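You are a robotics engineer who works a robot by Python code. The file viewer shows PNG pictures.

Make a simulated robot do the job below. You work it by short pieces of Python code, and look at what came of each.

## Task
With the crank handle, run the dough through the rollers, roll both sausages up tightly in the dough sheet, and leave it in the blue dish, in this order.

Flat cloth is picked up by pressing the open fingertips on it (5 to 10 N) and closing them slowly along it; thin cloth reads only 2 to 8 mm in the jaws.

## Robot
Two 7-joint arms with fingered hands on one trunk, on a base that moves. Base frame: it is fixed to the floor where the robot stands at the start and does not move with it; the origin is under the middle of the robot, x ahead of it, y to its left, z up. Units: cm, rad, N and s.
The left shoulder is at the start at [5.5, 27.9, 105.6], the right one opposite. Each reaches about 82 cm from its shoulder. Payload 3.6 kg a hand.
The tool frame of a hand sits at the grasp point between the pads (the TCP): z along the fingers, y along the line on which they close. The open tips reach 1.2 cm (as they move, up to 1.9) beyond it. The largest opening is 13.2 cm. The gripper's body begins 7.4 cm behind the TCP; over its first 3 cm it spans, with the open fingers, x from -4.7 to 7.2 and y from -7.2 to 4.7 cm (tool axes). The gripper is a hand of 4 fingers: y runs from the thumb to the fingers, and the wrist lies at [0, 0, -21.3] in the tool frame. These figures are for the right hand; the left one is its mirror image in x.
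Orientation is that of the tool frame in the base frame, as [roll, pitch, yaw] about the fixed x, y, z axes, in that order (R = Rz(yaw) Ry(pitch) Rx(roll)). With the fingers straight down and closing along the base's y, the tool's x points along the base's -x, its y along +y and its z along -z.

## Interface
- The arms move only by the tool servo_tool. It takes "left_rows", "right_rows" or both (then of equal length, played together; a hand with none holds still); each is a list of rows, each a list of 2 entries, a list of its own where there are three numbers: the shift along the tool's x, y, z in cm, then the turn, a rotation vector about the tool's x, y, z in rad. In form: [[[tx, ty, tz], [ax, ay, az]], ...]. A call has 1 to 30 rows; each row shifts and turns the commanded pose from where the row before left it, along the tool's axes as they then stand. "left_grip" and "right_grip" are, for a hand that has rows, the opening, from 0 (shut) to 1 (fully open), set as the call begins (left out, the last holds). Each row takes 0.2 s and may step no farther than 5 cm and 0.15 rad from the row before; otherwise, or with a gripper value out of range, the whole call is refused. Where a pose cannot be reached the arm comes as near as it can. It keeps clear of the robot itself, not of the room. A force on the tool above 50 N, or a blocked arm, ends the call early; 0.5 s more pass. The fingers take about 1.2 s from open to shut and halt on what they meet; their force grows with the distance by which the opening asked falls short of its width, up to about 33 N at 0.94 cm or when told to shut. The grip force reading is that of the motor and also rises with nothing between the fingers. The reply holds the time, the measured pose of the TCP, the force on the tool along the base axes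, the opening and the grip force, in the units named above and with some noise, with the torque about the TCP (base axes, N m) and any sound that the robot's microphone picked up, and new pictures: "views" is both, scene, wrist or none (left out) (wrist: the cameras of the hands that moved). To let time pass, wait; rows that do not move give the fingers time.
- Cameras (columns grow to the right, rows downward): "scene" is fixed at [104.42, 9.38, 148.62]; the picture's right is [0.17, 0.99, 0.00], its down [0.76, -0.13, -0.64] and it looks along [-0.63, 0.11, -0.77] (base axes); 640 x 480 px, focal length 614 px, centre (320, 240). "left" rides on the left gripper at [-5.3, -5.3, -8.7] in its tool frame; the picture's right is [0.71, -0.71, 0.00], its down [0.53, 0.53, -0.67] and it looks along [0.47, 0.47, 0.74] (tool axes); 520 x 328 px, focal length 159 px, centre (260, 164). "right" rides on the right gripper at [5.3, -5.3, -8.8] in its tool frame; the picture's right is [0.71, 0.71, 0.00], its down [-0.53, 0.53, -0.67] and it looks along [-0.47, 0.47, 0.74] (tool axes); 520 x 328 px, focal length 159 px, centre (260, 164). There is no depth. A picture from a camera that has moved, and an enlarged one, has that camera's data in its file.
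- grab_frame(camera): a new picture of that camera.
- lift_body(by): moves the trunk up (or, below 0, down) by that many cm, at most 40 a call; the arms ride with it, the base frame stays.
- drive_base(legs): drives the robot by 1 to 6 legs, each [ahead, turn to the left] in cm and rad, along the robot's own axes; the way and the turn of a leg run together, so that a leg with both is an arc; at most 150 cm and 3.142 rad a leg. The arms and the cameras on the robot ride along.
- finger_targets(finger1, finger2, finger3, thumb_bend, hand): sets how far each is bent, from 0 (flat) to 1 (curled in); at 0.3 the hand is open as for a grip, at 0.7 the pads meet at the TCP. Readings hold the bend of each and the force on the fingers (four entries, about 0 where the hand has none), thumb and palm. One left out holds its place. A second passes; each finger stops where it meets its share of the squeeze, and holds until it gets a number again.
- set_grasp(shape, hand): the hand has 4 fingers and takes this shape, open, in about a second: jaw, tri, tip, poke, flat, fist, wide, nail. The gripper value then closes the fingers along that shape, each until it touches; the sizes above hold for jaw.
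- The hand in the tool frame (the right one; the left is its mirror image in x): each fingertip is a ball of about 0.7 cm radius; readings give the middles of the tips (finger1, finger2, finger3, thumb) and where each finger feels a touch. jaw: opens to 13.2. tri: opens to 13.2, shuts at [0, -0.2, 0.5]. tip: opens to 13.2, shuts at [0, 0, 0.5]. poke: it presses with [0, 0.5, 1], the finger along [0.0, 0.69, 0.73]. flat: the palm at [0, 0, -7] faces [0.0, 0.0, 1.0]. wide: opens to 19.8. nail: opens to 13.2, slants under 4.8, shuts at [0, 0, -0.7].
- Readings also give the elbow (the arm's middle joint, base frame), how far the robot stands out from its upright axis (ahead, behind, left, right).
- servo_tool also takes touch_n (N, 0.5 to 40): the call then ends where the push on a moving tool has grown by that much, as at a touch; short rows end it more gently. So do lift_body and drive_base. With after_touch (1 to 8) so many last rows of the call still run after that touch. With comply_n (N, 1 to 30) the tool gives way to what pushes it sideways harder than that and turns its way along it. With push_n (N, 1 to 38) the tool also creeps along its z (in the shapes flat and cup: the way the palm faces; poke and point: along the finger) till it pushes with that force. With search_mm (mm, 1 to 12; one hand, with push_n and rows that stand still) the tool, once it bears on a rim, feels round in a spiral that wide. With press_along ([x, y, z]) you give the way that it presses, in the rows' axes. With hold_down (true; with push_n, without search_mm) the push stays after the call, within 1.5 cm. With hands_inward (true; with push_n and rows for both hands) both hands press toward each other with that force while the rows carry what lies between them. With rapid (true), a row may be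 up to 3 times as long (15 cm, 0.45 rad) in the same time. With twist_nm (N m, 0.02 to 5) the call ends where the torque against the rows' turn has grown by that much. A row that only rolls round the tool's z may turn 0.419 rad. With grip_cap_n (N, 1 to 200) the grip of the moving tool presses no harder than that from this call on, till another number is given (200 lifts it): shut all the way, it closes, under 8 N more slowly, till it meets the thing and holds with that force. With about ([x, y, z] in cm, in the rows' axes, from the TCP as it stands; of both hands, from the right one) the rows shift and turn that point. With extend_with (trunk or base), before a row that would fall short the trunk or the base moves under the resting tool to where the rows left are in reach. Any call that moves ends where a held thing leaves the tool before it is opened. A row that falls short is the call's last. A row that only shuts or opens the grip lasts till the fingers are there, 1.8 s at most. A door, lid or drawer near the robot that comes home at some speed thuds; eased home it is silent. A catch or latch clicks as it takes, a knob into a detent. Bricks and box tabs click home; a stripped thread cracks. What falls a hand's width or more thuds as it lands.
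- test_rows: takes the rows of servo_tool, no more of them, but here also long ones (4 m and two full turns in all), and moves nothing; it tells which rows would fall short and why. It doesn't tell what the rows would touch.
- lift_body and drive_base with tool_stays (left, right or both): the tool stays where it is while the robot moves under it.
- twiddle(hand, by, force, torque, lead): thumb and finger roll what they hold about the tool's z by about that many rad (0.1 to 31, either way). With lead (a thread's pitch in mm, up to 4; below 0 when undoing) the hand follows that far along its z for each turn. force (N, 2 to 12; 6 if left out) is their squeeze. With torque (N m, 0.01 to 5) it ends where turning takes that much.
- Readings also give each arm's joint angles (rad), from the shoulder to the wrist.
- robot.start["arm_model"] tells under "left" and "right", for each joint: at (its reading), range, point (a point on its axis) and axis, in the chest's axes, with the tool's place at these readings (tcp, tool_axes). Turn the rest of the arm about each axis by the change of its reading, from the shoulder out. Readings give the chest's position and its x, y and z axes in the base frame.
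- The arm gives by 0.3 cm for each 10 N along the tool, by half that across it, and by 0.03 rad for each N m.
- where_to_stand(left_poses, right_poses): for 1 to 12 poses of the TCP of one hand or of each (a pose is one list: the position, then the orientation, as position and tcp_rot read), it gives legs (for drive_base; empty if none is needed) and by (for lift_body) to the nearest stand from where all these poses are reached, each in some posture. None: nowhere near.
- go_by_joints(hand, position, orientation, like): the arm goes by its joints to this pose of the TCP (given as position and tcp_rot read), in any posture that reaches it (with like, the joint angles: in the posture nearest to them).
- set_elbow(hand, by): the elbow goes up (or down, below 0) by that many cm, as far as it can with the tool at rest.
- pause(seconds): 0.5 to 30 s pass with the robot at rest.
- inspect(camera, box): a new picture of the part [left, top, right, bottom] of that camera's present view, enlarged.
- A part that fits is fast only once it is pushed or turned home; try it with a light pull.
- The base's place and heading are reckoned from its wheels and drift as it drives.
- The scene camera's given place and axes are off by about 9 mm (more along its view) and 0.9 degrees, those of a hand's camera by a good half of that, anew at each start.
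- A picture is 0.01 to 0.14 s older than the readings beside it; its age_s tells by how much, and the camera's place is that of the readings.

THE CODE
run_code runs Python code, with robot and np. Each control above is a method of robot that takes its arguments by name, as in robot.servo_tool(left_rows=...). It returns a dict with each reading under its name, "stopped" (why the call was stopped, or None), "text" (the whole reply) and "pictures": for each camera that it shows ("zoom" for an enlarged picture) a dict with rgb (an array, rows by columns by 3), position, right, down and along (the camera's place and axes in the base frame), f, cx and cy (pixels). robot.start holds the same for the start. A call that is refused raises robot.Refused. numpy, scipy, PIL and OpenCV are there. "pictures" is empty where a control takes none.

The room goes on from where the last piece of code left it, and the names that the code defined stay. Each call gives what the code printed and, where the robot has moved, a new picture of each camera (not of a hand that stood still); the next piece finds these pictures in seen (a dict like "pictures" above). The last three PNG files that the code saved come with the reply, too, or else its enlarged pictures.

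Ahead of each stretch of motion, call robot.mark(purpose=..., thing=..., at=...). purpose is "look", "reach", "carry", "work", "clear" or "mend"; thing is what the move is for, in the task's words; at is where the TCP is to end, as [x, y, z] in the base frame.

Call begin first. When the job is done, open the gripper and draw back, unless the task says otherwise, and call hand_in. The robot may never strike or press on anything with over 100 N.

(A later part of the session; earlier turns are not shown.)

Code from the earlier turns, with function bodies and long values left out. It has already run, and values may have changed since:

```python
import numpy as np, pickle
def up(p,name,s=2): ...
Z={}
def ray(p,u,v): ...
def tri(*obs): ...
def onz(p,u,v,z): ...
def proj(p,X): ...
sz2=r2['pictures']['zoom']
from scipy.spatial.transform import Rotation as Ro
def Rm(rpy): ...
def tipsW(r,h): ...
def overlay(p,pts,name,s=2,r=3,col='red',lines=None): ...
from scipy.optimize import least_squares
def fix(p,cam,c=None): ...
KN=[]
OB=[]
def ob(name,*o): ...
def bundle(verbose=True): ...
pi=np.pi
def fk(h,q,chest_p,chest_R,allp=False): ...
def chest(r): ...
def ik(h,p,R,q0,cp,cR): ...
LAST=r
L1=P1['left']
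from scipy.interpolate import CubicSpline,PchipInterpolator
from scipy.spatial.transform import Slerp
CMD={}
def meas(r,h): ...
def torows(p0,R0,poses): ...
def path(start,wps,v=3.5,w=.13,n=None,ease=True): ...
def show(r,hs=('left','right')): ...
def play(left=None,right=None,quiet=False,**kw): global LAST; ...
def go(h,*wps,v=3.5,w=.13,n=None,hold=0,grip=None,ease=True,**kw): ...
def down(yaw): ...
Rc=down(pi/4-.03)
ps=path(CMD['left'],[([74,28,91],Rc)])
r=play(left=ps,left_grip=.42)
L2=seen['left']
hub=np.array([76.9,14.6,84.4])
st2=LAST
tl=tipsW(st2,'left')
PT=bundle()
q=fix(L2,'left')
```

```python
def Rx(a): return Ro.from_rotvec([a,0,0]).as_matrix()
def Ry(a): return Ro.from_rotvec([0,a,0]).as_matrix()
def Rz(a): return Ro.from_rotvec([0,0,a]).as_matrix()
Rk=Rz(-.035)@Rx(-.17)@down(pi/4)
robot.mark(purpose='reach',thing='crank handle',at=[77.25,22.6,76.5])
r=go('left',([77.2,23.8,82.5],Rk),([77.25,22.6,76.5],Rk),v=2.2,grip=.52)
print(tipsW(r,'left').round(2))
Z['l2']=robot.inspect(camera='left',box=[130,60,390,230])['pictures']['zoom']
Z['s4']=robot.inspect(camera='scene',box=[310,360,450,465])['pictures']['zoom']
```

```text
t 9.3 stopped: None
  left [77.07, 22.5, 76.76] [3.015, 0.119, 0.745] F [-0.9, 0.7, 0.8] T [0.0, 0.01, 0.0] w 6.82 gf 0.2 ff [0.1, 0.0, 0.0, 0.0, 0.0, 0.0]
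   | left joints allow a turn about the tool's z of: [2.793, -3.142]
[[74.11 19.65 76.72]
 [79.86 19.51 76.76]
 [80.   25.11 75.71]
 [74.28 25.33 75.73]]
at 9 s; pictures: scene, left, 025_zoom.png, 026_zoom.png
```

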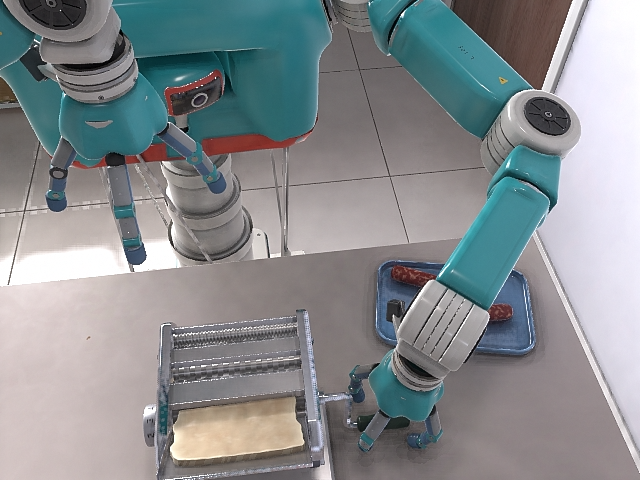

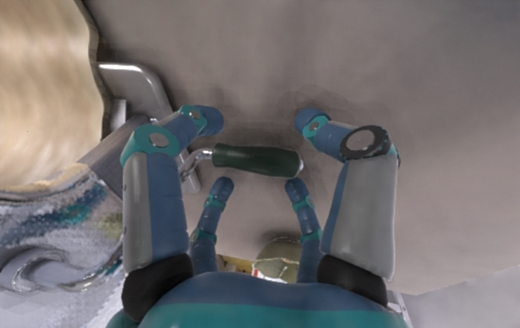

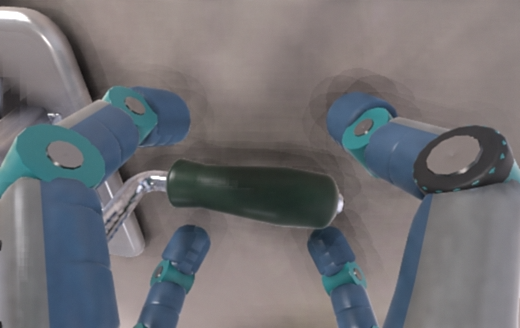

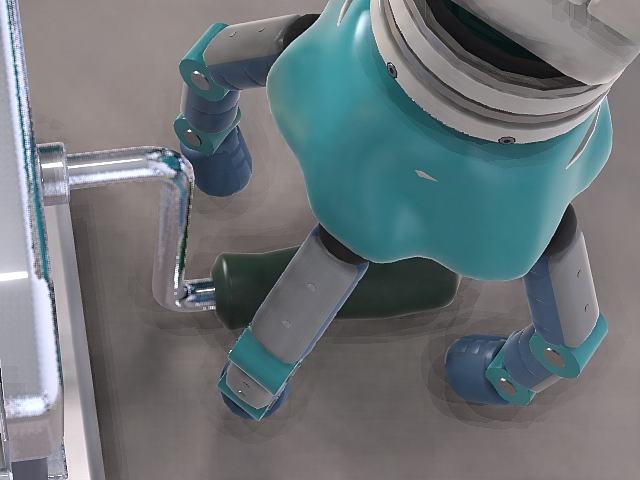

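```python
L3=seen['left'];st3=LAST
ob('cap',('left',Z['l2'],339,203,1.5))
ob('h0',('left',Z['l2'],169,182,2),('scene',Z['s1'],662/2,563/2,2))
tl=tipsW(st3,'left')
KN.append(('scene',Z['s4'],222,168,tl[0],2));KN.append(('scene',Z['s4'],474,367,tl[2],2))
KN.append(('left',Z['l2'],191,243,tl[1],3));KN.append(('left',Z['l2'],326,244,tl[2],3))
PT=bundle()
Z['l3']=robot.inspect(camera='left',box=[0,170,200,320])['pictures']['zoom']
overlay(fix(Z['l3'],'left'),[PT['hub'],PT['bendU']],'a.png',2)
overlay(fix(Z['l2'],'left'),list(tl)+[PT['cap'],PT['h0']],'b.png',2)
```

```text
scene [ 0.459  0.834 -1.485 -0.009 -0.007 -0.01 ]
right [ 0.583  0.092 -0.473 -0.01   0.007 -0.001]
left [ 0.134 -0.174  0.241  0.001 -0.007 -0.004]
A1 [55.08 29.04 75.62]
A2 [59.74 37.72 75.87]
B1 [63.37 32.92 75.76]
B2 [64.14 42.66 75.81]
bendU [77.11 17.37 84.55]
cap [77.34 25.54 76.15]
dL [84.37 11.4  91.45]
dR [84.04 -0.61 91.75]
dtip [60.    3.53 73.8 ]
dtip2 [61.79  0.34 73.71]
f1 [-36.74  56.42   0.  ]
h0 [77.08 18.8  76.11]
hend [77.38 25.11 76.13]
hub [76.98 14.01 84.89]
mL [67.11 13.51 87.52]
mR [66.56 -2.27 87.73]
plate [71.9  15.01 74.81]
screw [70.62 14.28 86.31]
tcorner [49.45 52.33 74.15]
[('scene', 'kn', array([-2.5,  0.4])), ('scene', 'kn', array([ 2.1, -0.6])), ('left', 'kn', array([-2.2, -0. ])), ('scene', 'kn', array([-2.3,  0.2])), ('scene', 'kn', array([1.7, 0. ])), ('scene', 'kn', array([2.3, 3.2])), ('scene', 'kn', array([-2.6, -0.3])), ('right', 'dR', array([-1.6, -0.3])), ('left', 'tcorner', array([0. , 1.6])), ('left', 'A2', array([-2.4, -0.2])), ('left', 'B2', array([-1.6,  0.2])), ('left', 'hub', array([1.6, 0.4]))]
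at 9 s; pictures: a.png, b.png
```

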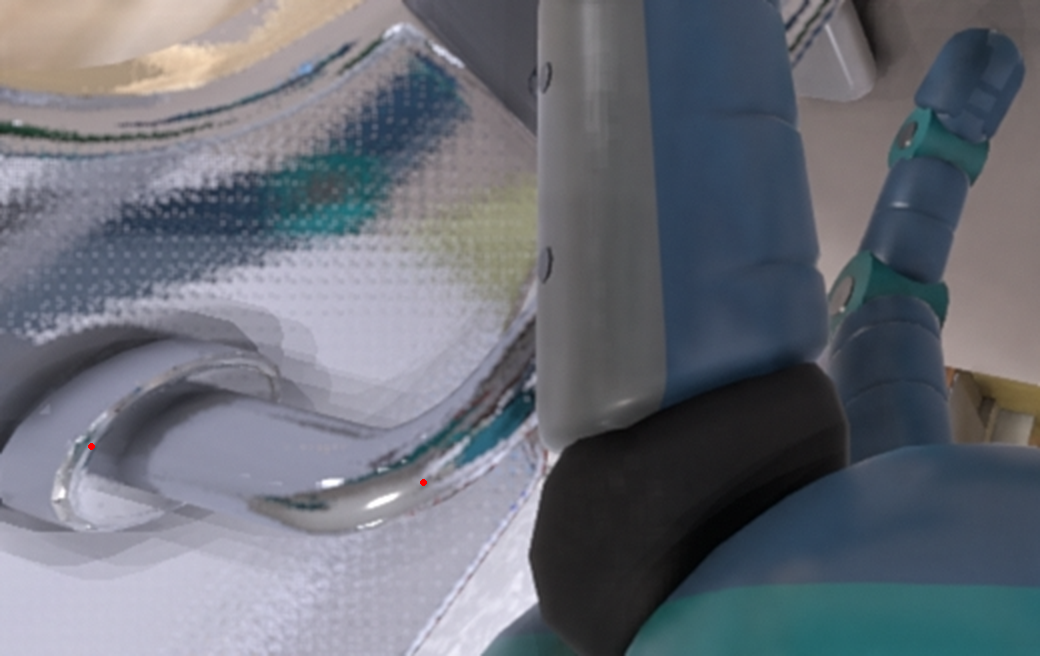

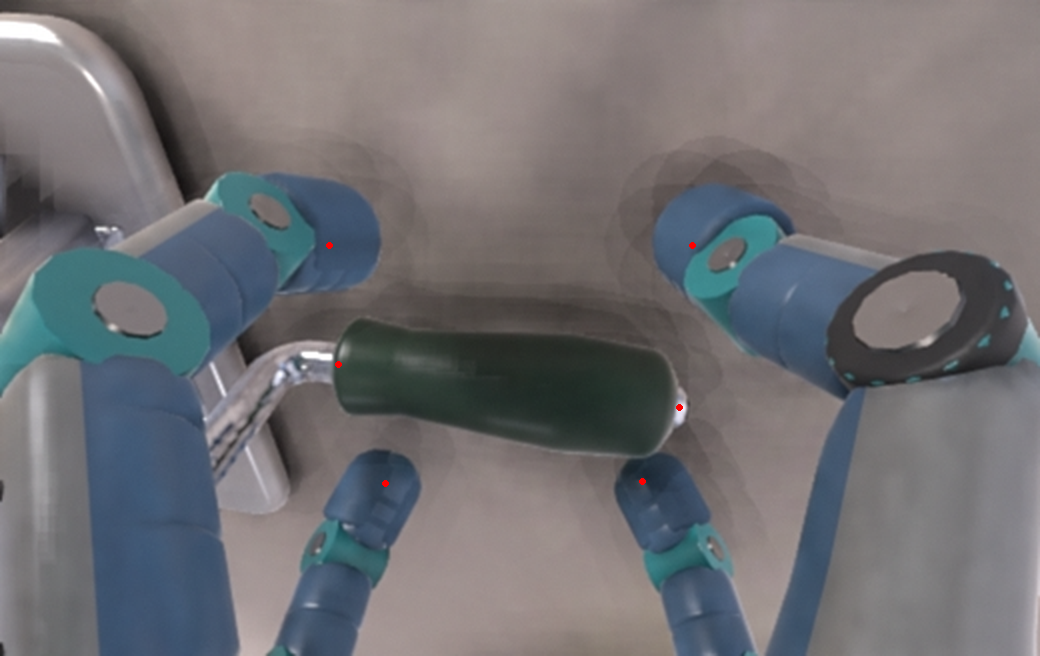

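```python
print(tri((fix(Z['l3'],'left'),175/2,445/2),(fix(Z['s1'],'scene'),350/2,313/2)))
CMD['left']=meas(LAST,'left')
robot.mark(purpose='reach',thing='crank handle',at=[77.23,22.4,76.2])
r=go('left',([77.23,22.4,76.2],Rk),n=2,hold=5,grip=0,grip_cap_n=25)
print(tipsW(r,'left').round(2))
Z['l4']=robot.inspect(camera='left',box=[130,60,390,230])['pictures']['zoom']
```

```text
(array([77.  , 14.73, 84.74]), [0.03, 0.03])
t 11.2 stopped: None
  left [77.21, 22.54, 76.19] [3.025, 0.122, 0.74] F [0.4, -0.3, -0.5] T [0.01, 0.04, 0.03] w 2.74 gf 20.9 ff [1.3, 1.8, 1.8, 0.0, 1.9, 0.0]
   | left joints allow a turn about the tool's z of: [2.793, -3.142]
[[75.76 21.07 75.87]
 [78.74 20.83 75.92]
 [78.95 24.01 75.41]
 [75.78 23.95 75.35]]
at 11 s; pictures: scene, left, 030_zoom.png
```

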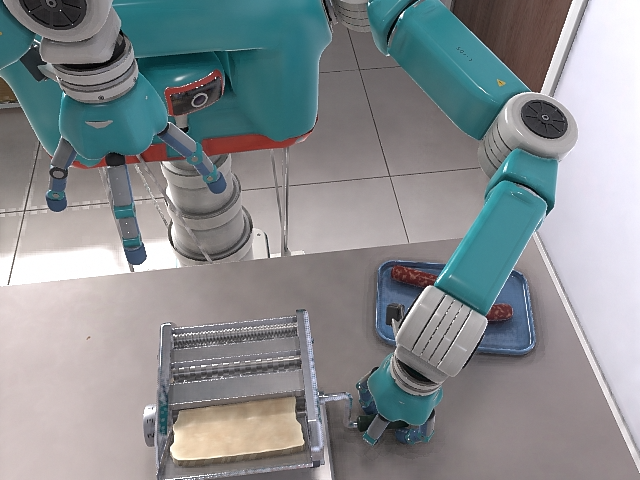

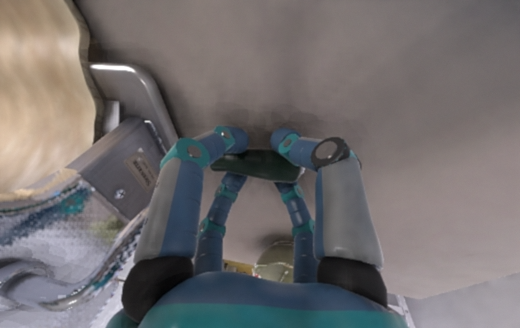

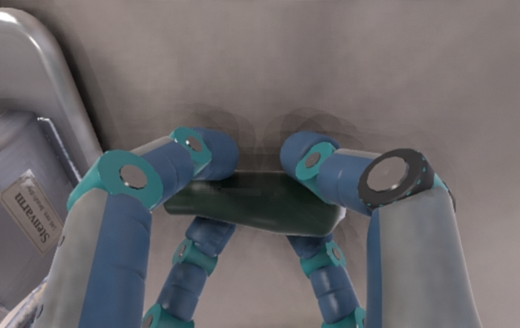

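```python
Ck=np.array([77.27,22.45,84.78]);rk=8.58;ex=np.array([np.cos(-.035),np.sin(-.035),0]);ang=0.
def cpos(a): return Ck+rk*(np.sin(a)*ex-np.cos(a)*np.array([0,0,1.]))
def crank(da,step=.14,hold=0,**kw):
    global ang
    N=int(np.ceil(abs(da)/step+1.2));wt=np.ones(N);wt[0]=wt[-1]=.4
    A=ang+np.cumsum(wt)/wt.sum()*da
    ps=[(cpos(a),Rk) for a in A];ps+=[ps[-1]]*hold
    r=play(left=ps,**kw)
    d=np.array(r['left_position'])-Ck
    if r['stopped']: 
        m=np.arctan2(d@ex,-d[2]);ang=ang+((m-ang)%(2*pi))
    else: ang=A[-1]
    print('ang',round(ang,2),'r',np.hypot(d@ex,d[2]).round(2),'err',(np.array(r['left_position'])-cpos(ang)).round(2))
    return r
robot.mark(purpose='work',thing='crank handle',at=list(cpos(1.3)))
r=crank(1.3,grip_cap_n=200,left_grip=0)
print(np.array(r['left_fingertips']))
Z['r4']=robot.inspect(camera='right',box=[170,55,320,205])['pictures']['zoom']
Z['s5']=robot.inspect(camera='scene',box=[135,295,345,480])['pictures']['zoom']
```

```text
t 13.6 stopped: stopped in row 10 (left hand): the held thing left the tool; the commanded pose is now the measured one
  left [84.48, 22.25, 80.65] [3.02, 0.12, 0.74] F [0.1, -0.9, 0.7] T [0.03, -0.02, 0.0] w 1.83 gf 32.9 ff [0.1, 0.0, 0.0, 0.0, 0.0, 0.0]
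   | left joints allow a turn about the tool's z of: [2.618, -3.316]
   | stopped in row 10 (left hand): the held thing left the tool; the commanded pose is now the measured one
ang 1.05 r 8.31 err [-0.23  0.06  0.13]
[[-0.37 -0.03 -0.07]
 [-0.05  0.41 -0.05]
 [ 0.4   0.07 -0.15]
 [-0.03 -0.48 -0.16]]
at 14 s; pictures: scene, left, 033_zoom.png, 034_zoom.png
```

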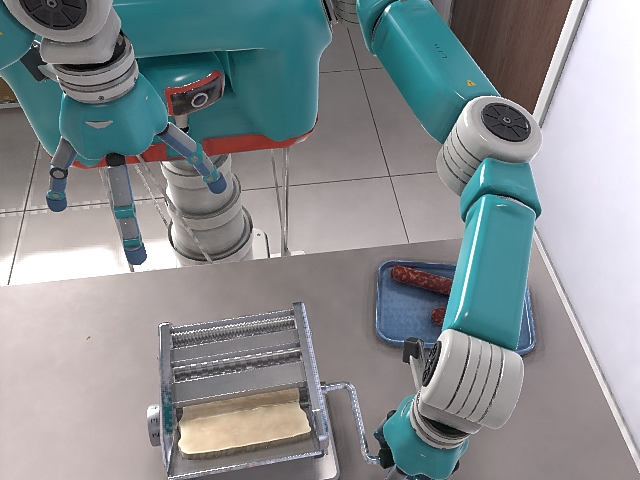

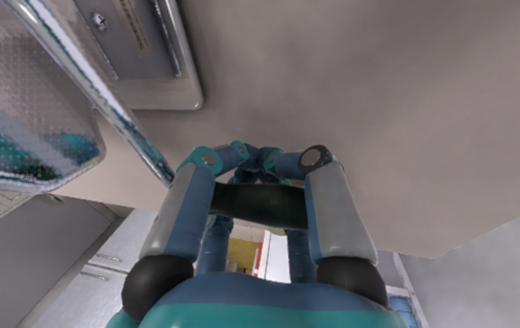

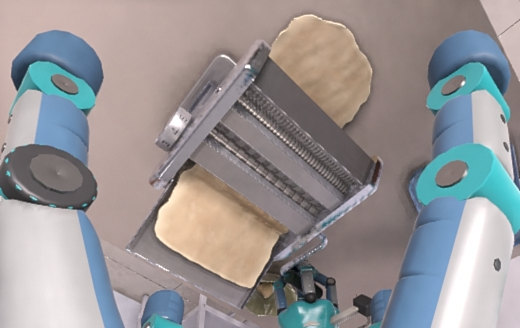

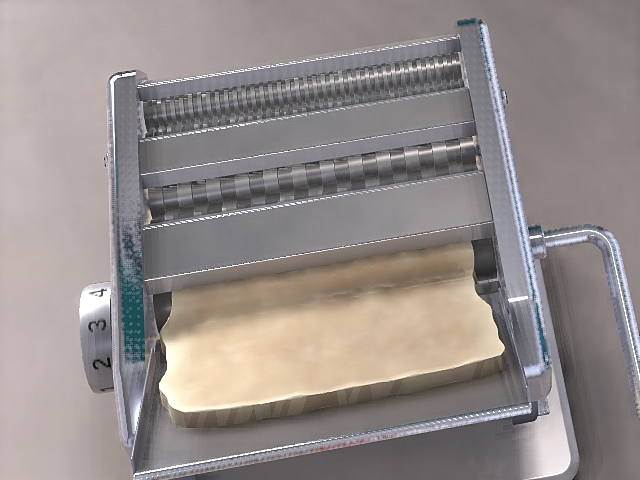

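```python
st4=LAST;L4=seen['left'];S4=seen['scene']
a=fix(Z['s5'],'scene');b=fix(Z['r4'],'right')
mL=onz(a,468,23,87.55);mR=onz(a,121,75,87.7);print('mL',mL,'mR',mR,'old',PT['mL'].round(2),PT['mR'].round(2))
print('cover edge',onz(a,145,290,87.5),onz(a,494,222,87.5))
o=fix(Z['s2'],'scene');print('old cover edge',onz(o,136,284,87.5),onz(o,486,246,87.5))
Z['s6']=robot.inspect(camera='scene',box=[295,365,445,480])['pictures']['zoom']
up(Z['s6'],'a.png',2);up(Z['r4'],'b.png',3);up(L4,'c.png',3)
```

```text
mL [65.98 13.11 87.55] mR [66.43 -2.59 87.7 ] old [67.11 13.51 87.52] [66.56 -2.27 87.73]
cover edge [76.75 -1.62 87.5 ] [75.96 12.89 87.5 ]
old cover edge [76.43 -1.98 87.5 ] [76.99 12.41 87.5 ]
at 14 s; pictures: a.png, b.png, c.png
```

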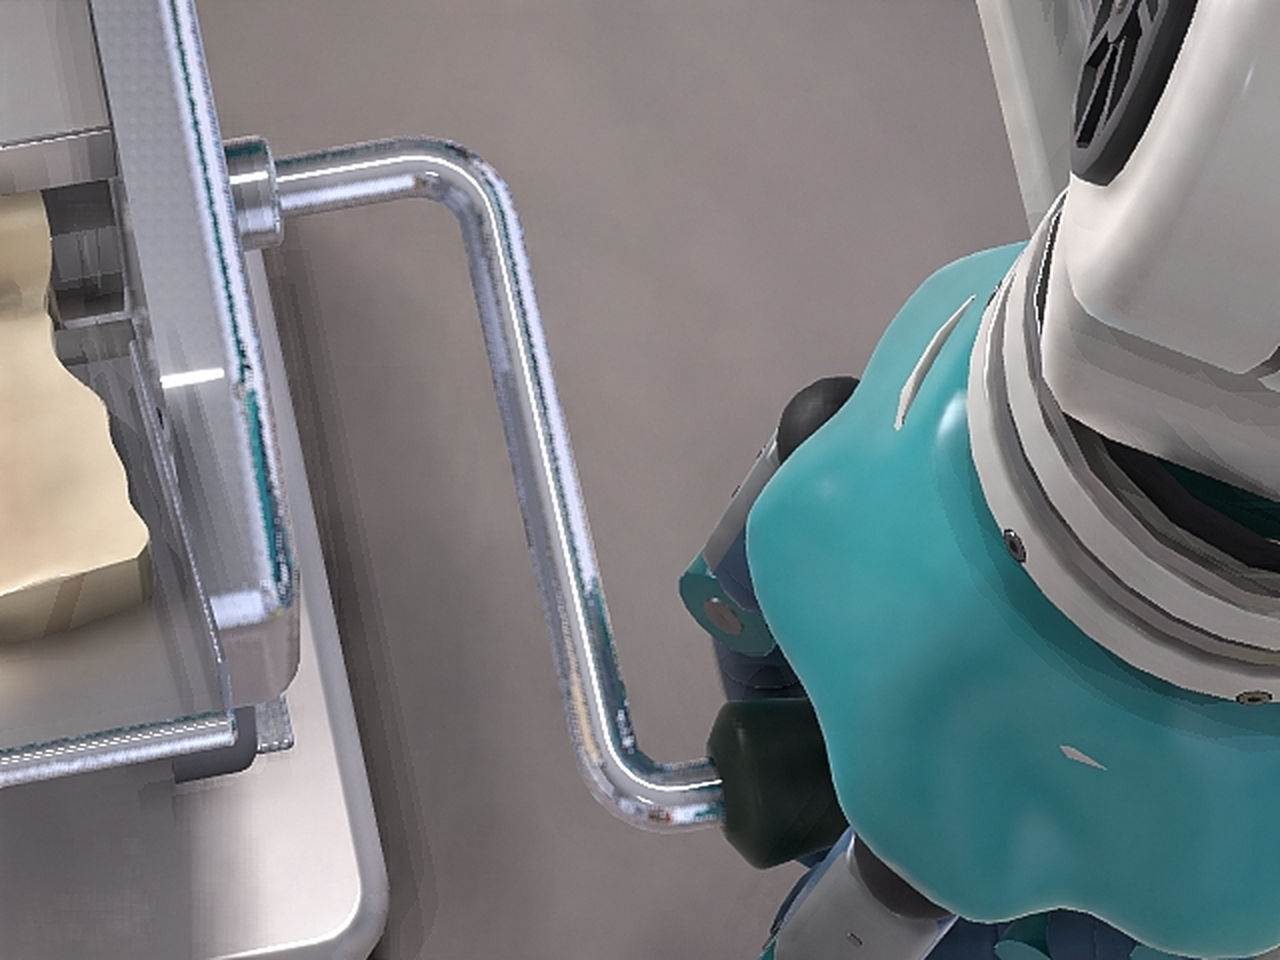

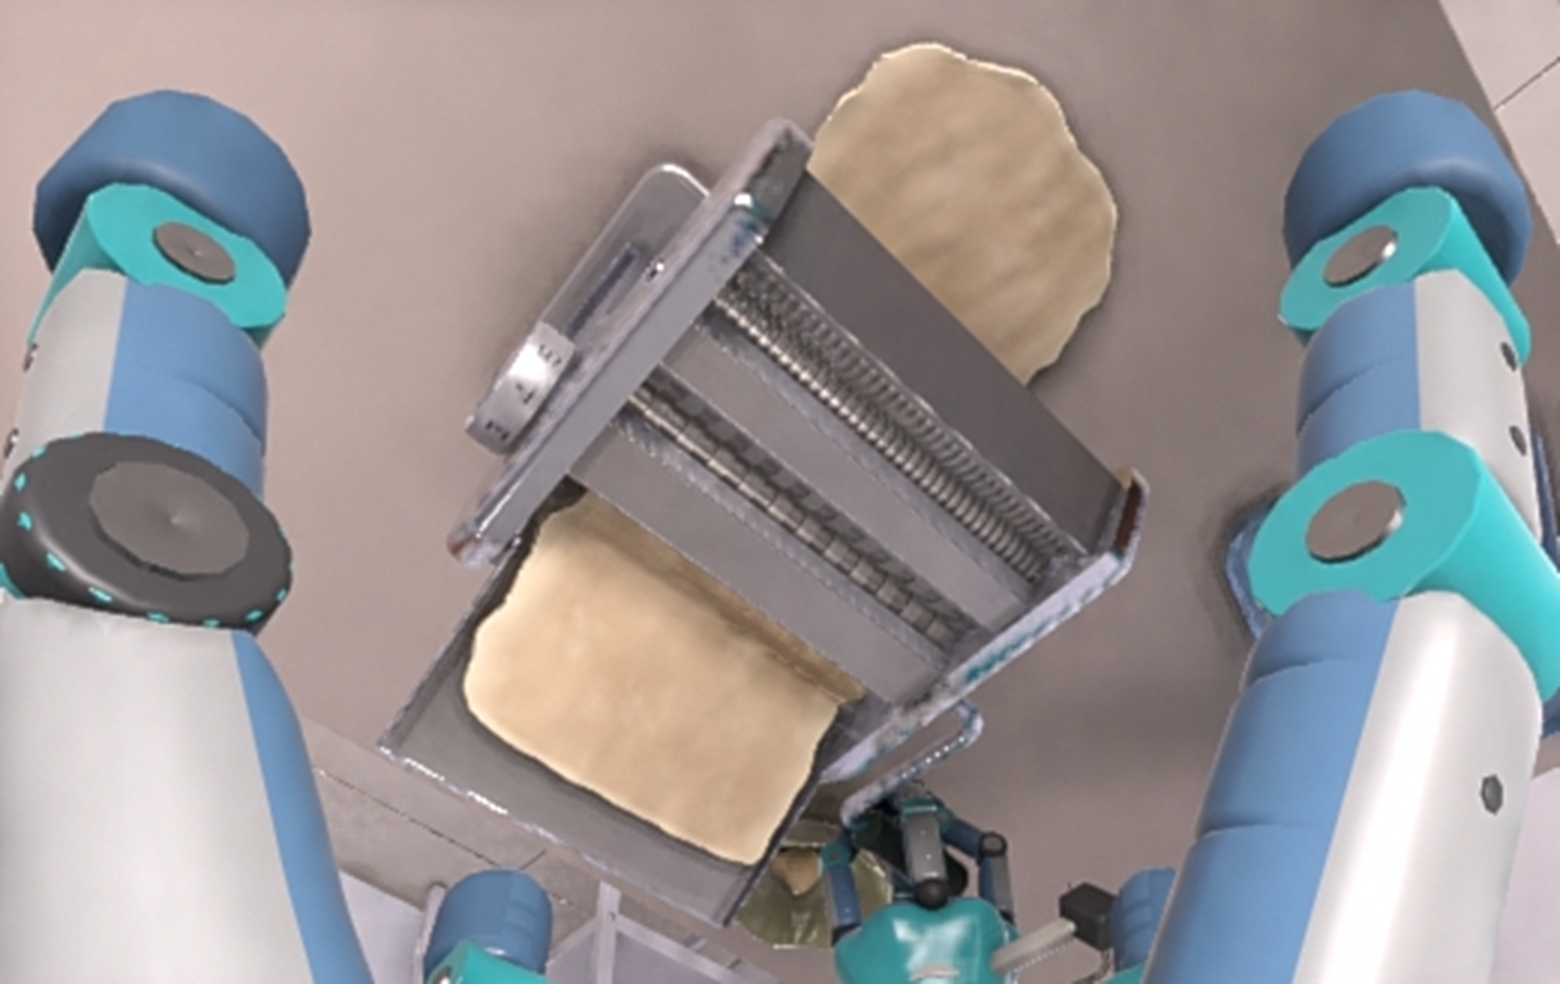

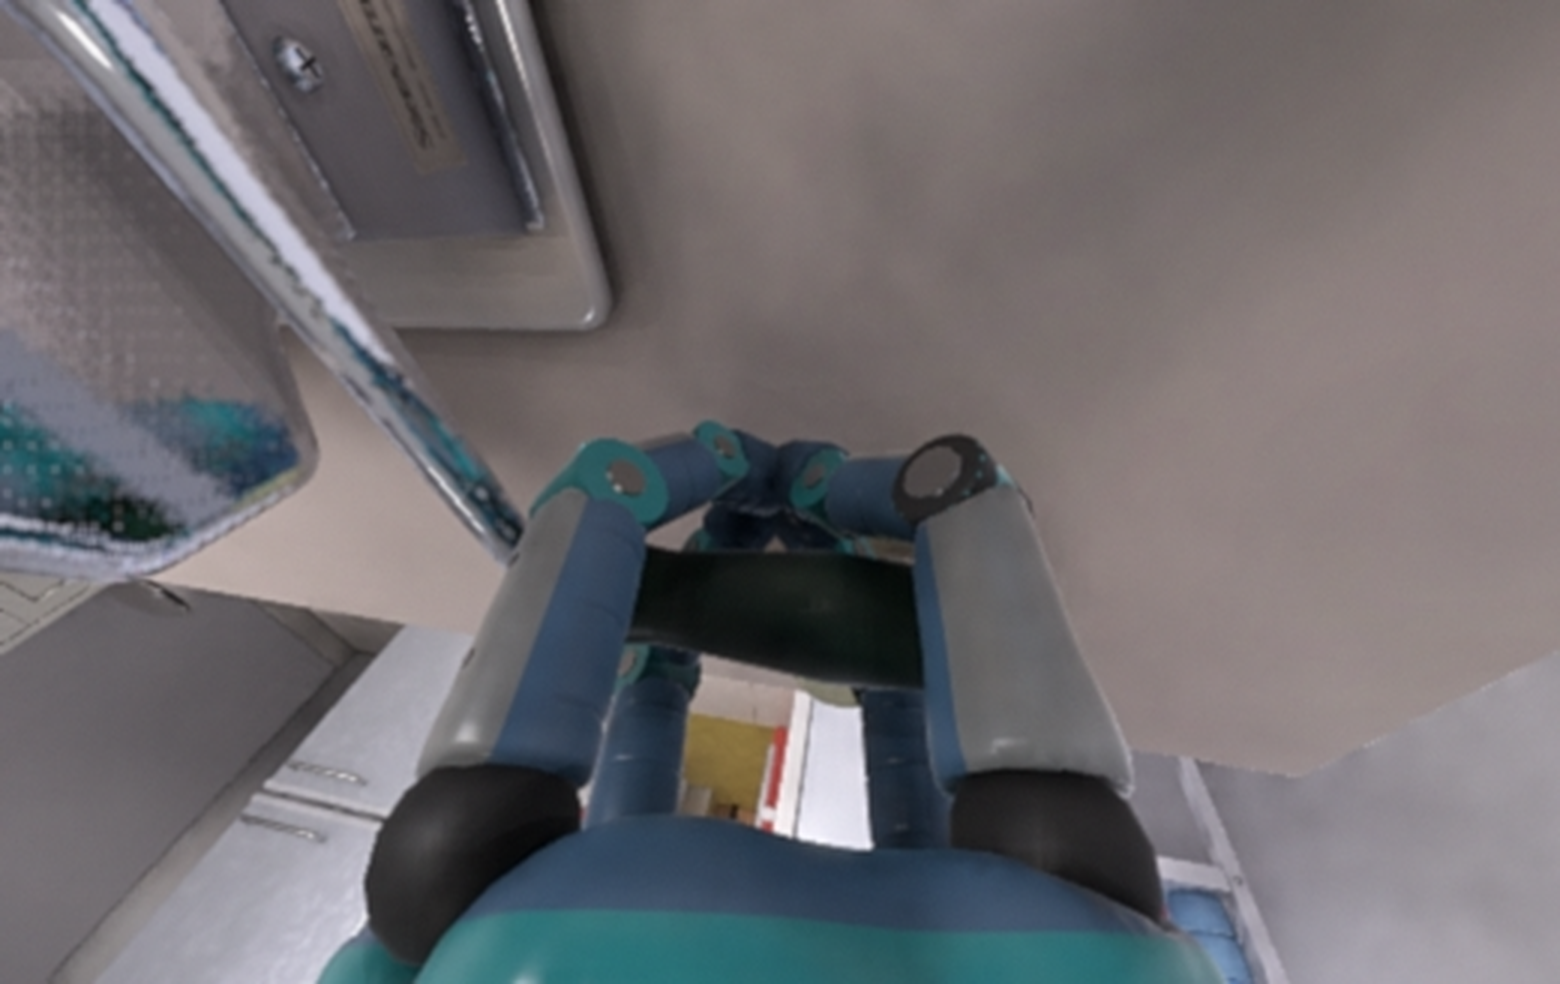

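```python
q=fix(Z['s6'],'scene')
col=onz(q,279/2,189/2,84.74);print('collar',col)
# machine yaw from long edges in the scene zoom
for e in [((143,141),(468,88)),((141,176),(472,121)),((144,228),(484,168)),((145,290),(494,222))]:
    A,B=[onz(a,*x,87.3) for x in e];print(np.arctan2(-(B-A)[0],(B-A)[1]).round(3))
print('rear plate corner',onz(q,372/2,935/2,74.8),onz(fix(L4,'left'),598/3,318/3,74.8))
def handle_from(pic,u,v,col,yaw,dy=4.07):
    e1=np.array([np.cos(yaw),np.sin(yaw),0]);e2=np.array([-np.sin(yaw),np.cos(yaw),0])
    f=lambda x:proj(pic,col+(dy+x[1])*e2+8.6*(np.sin(x[0])*e1-np.cos(x[0])*np.array([0,0,1])))-[u,v]
    return [least_squares(f,[a0,0]).x for a0 in (1.3,2.4)]
print(handle_from(q,722/2,792/2,col,.05))
print(tri((q,622/2,795/2),(b,850/3,812/3)))
l=fix(L4,'left')
for uv in [(700,598),(880,622)]:
    o_,d_=ray(l,uv[0]/3,uv[1]/3);print([(o_+d_*(x-o_[0])/d_[0]).round(2) for x in (84.0,84.3)])
l=fix(L2,'left');print('bowl',onz(l,765/3,540/3,74),onz(l,700/3,590/3,79),onz(l,832/3,590/3,79))
```

```text
collar [75.82 15.12 84.74]
0.032
0.033
0.039
0.054
rear plate corner [82.65 15.44 74.8 ] [82.86 15.19 74.8 ]
[array([1.25759166, 0.09659994]), array([1.25758269, 0.09661366])]
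(array([84.18, 18.31, 83.89]), [0.17, 0.17])
[array([84.  , 21.44, 84.23]), array([84.3 , 21.32, 84.03])]
[array([84.  , 24.57, 84.26]), array([84.3 , 24.6 , 84.05])]
bowl [94.45 26.14 74.  ] [94.16 21.68 79.  ] [94.28 31.07 79.  ]
at 14 s; pictures: none, as the robot has not moved
```

```python
yawm=.04;ex=np.array([np.cos(yawm),np.sin(yawm),0]);ey=np.array([-np.sin(yawm),np.cos(yawm),0])
Rk=Rz(yawm)@Rx(-np.radians(50))@down(pi/4)
Hc=col+7.6*ey
Ck=Hc-.5*Rk[:,2];rk=8.6;ang=1.5
print(Ck,cpos(ang))
ps=path(CMD['left'],[(cpos(ang),Rk)],w=.1)
test=ps+[(cpos(ang+k*.4),Rk) for k in range(1,17)]
print(robot.test_rows(left_rows=torows(*CMD['left'],test))['text'])
robot.mark(purpose='mend',thing='crank handle',at=list(cpos(ang)))
r=play(left=ps,left_grip=.46)
print(tipsW(r,'left').round(2))
Z['l5']=robot.inspect(camera='left',box=[130,60,390,230])['pictures']['zoom']
hp=Hc+rk*(np.sin(ang)*ex-np.cos(ang)*np.array([0,0,1]))
overlay(fix(Z['l5'],'left'),list(tipsW(r,'left'))+[hp],'a.png',2,lines=[[hp-3.53*ey,hp+3.2*ey]])
```

```text
[75.50076426 23.09663666 85.0613938 ] [84.07235929 23.43968343 84.45305387]
every row is in reach
left fingertips at the last pose, as now bent (base frame): [[83.5, 22.5, 85.5], [84.8, 22.6, 85.5], [84.8, 23.4, 84.5], [83.5, 23.4, 84.6]]
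t 16.6 stopped: None
  left [84.0, 23.49, 84.33] [2.444, 0.571, 0.609] F [0.3, 0.3, -0.2] T [0.01, -0.01, 0.02] w 6.08 gf 0.3 ff [0.0, 0.0, 0.0, 0.1, 0.1, 0.0]
   | left joints allow a turn about the tool's z of: [2.443, -3.665]
[[81.39 21.34 85.94]
 [86.7  21.53 86.04]
 [86.52 24.87 81.98]
 [81.4  24.7  82.01]]
at 17 s; pictures: scene, left, a.png
```

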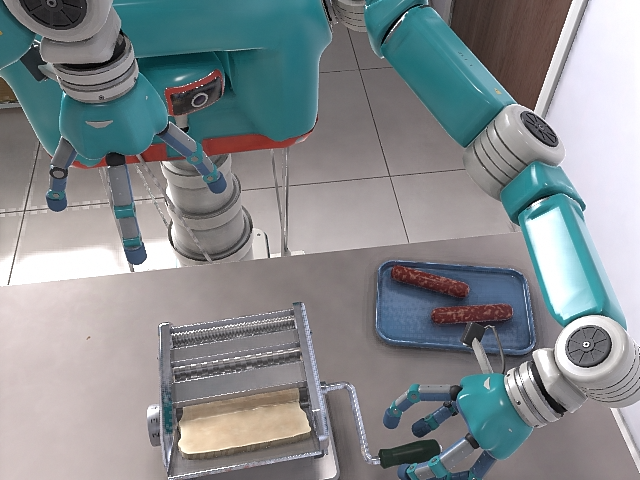

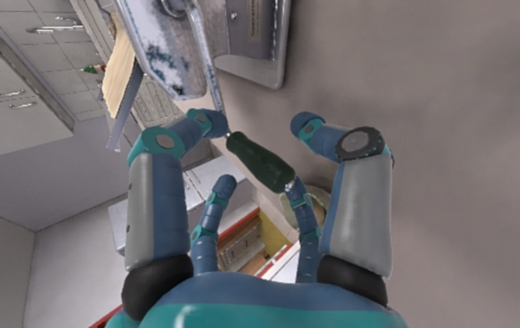

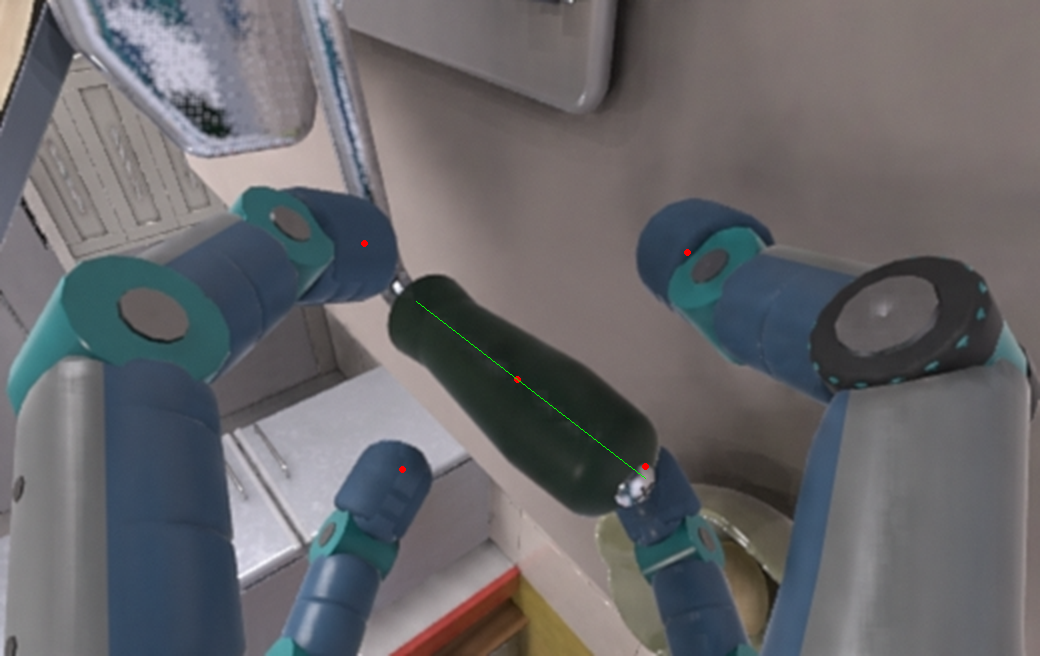

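```python
robot.mark(purpose='reach',thing='crank handle',at=list(cpos(ang)))
r=play(left=[CMD['left']]*4,left_grip=0,grip_cap_n=25)
print(tipsW(r,'left').round(2))
T=tipsW(r,'left');ok=np.abs(r['left_contact_force']).max()<8 and not r['stopped']
if ok:
    robot.mark(purpose='work',thing='crank handle',at=list(cpos(3.0)))
    r=crank(1.5,step=.16)
    print(tipsW(r,'left').round(2),np.array(r['left_fingertips']))
    Z['r5']=robot.inspect(camera='right',box=[170,55,320,205])['pictures']['zoom']
    Z['s7']=robot.inspect(camera='scene',box=[135,295,345,480])['pictures']['zoom']
```

```text
t 19.1 stopped: None
  left [84.05, 23.37, 84.41] [2.437, 0.575, 0.607] F [-1.9, -2.3, -0.2] T [-0.28, -0.01, 0.02] w 2.09 gf 24.0 ff [16.0, 18.1, 14.8, 0.0, 15.4, 0.0]
   | left joints allow a turn about the tool's z of: [2.443, -3.665]
[[83.23 22.36 84.81]
 [85.39 22.25 85.08]
 [85.45 24.01 82.95]
 [83.01 23.68 83.33]]
t 21.8 stopped: None
  left [77.19, 23.48, 93.81] [2.429, 0.559, 0.614] F [7.5, 4.7, 6.2] T [0.14, -0.36, -0.06] w 2.1 gf 25.2 ff [0.1, 0.1, 39.3, 0.0, 28.4, 0.0]
   | left joints allow a turn about the tool's z of: [2.793, -3.491]
ang 3.0 r 8.91 err [0.48 0.33 0.23]
[[77.1  23.49 93.88]
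 [77.64 23.16 94.21]
 [78.85 24.21 92.21]
 [76.22 23.72 92.8 ]] [[-0.09 -0.03 -0.06]
 [-0.05  0.68  0.01]
 [ 2.35  0.    0.55]
 [-0.02 -1.36  0.42]]
at 22 s; pictures: scene, left, 043_zoom.png, 044_zoom.png
```

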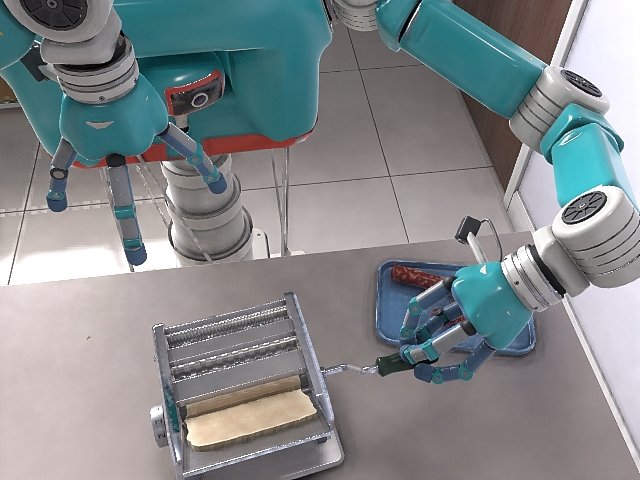

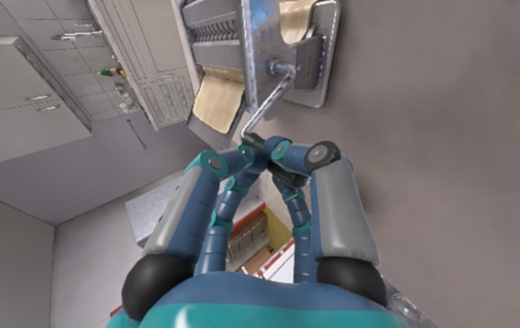

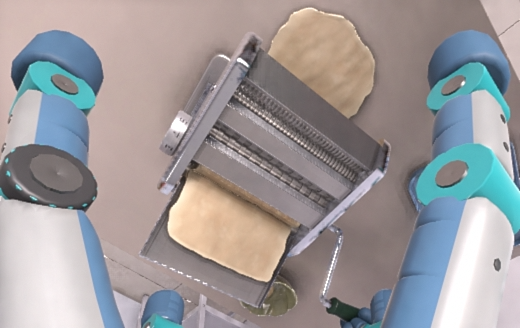

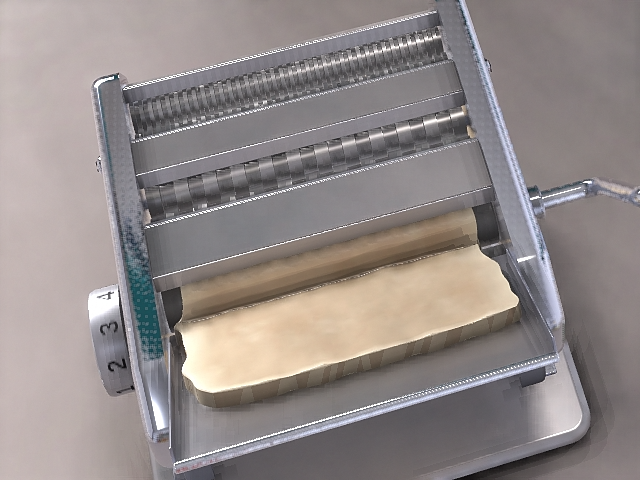

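```python
st5=LAST;L5=seen['left']
Z['l6']=robot.inspect(camera='left',box=[170,0,360,120])['pictures']['zoom']
Z['l7']=robot.inspect(camera='left',box=[190,100,350,220])['pictures']['zoom']
Z['s8']=robot.inspect(camera='scene',box=[300,290,480,425])['pictures']['zoom']
up(Z['l6'],'a.png',2.5);up(Z['l7'],'b.png',2);up(Z['s8'],'c.png',2)
```

```text
at 22 s; pictures: a.png, b.png, c.png
```

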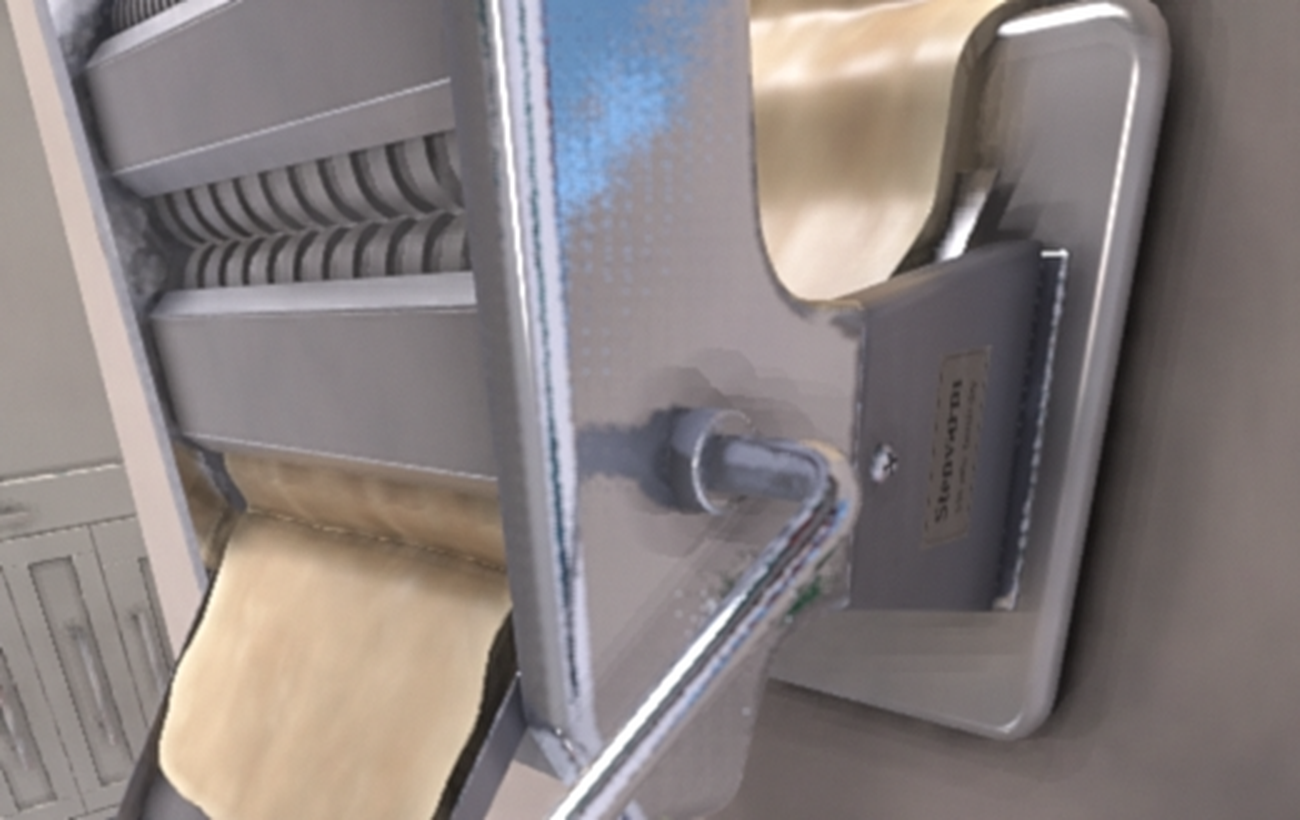

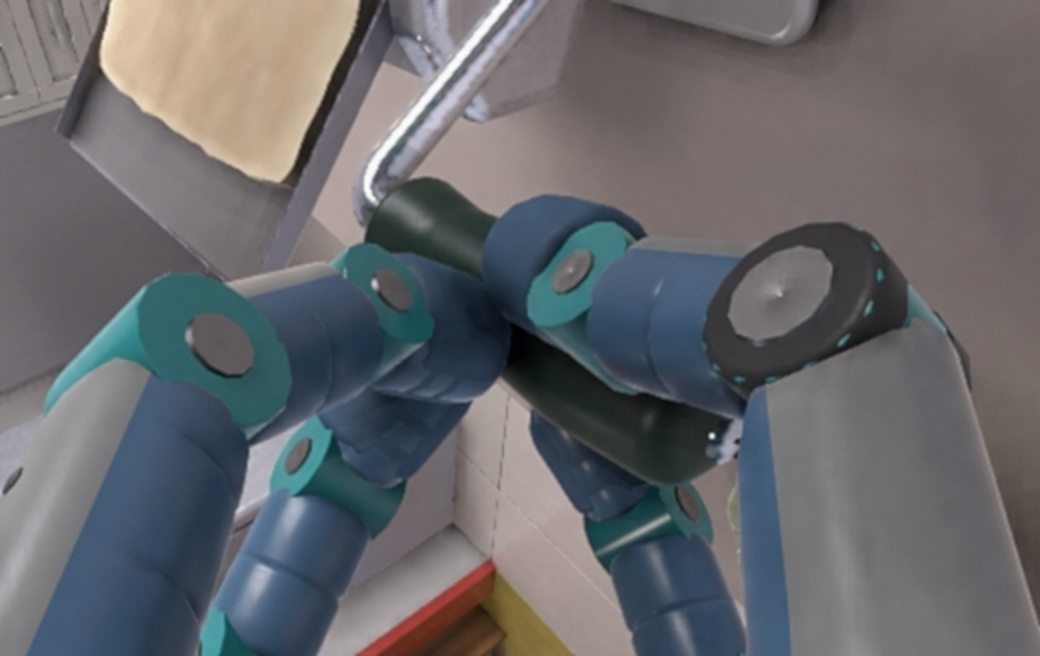

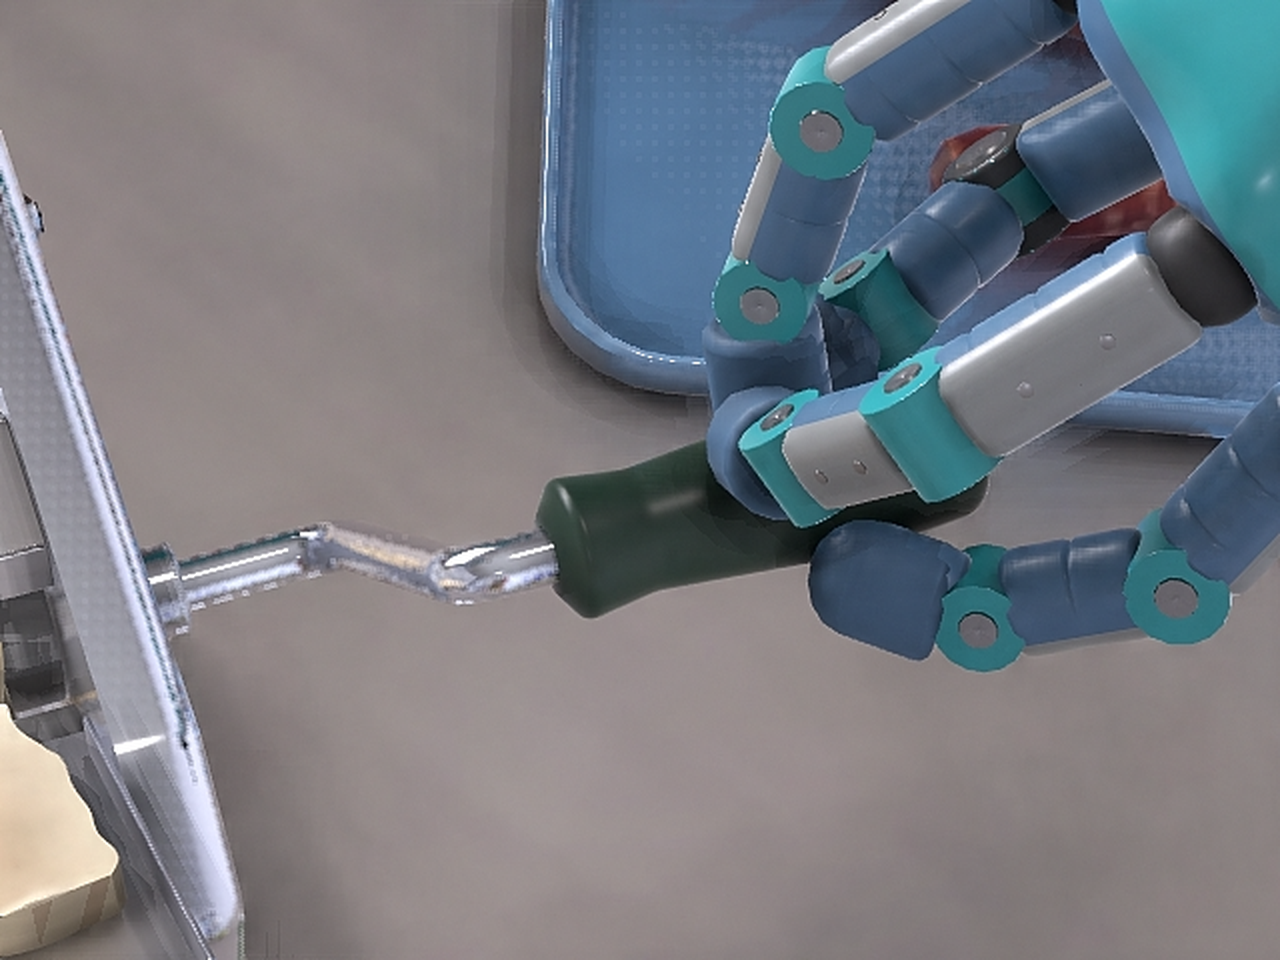

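```python
a=fix(Z['s7'],'scene')
E=[((133,143),(461,63)),((135,176),(465,94)),((145,228),(483,140)),((153,288),(491,188))]
for e in E:
    A,B=[onz(a,*x,87.3) for x in e];print(A,B,np.arctan2(-(B-A)[0],(B-A)[1]).round(3))
q=fix(Z['s8'],'scene');l6=fix(Z['l6'],'left');l7=fix(Z['l7'],'left')
print('collar',tri((q,183/2,588/2),(l6,725/2.5,462/2.5)),onz(q,183/2,588/2,84.74))
print('h0',tri((q,548/2,555/2),(l7,385/2,207/2)))
print('plate corners',onz(l6,1145/2.5,10/2.5,74.8),onz(l6,1030/2.5,725/2.5,74.8),onz(a,583,432,74.8),onz(a,158,478,74.8))
up(Z['r5'],'a.png',3);up(Z['s7'],'b.png',2)
```

```text
[69.73 -2.14 87.3 ] [67.9  12.53 87.3 ] 0.124
[71.36 -2.05 87.3 ] [69.53 12.5  87.3 ] 0.125
[73.88 -1.64 87.3 ] [71.94 12.98 87.3 ] 0.132
[76.62 -1.33 87.3 ] [74.28 13.   87.3 ] 0.162
collar (array([74.06, 15.32, 84.82]), [0.05, 0.05]) [73.98 15.3  84.74]
h0 (array([77.9 , 19.78, 92.27]), [0.16, 0.16])
plate corners [68.77 14.69 74.8 ] [80.92 16.44 74.8 ] [80.91 16.16 74.8 ] [79.97 -3.38 74.8 ]
at 22 s; pictures: a.png, b.png
```

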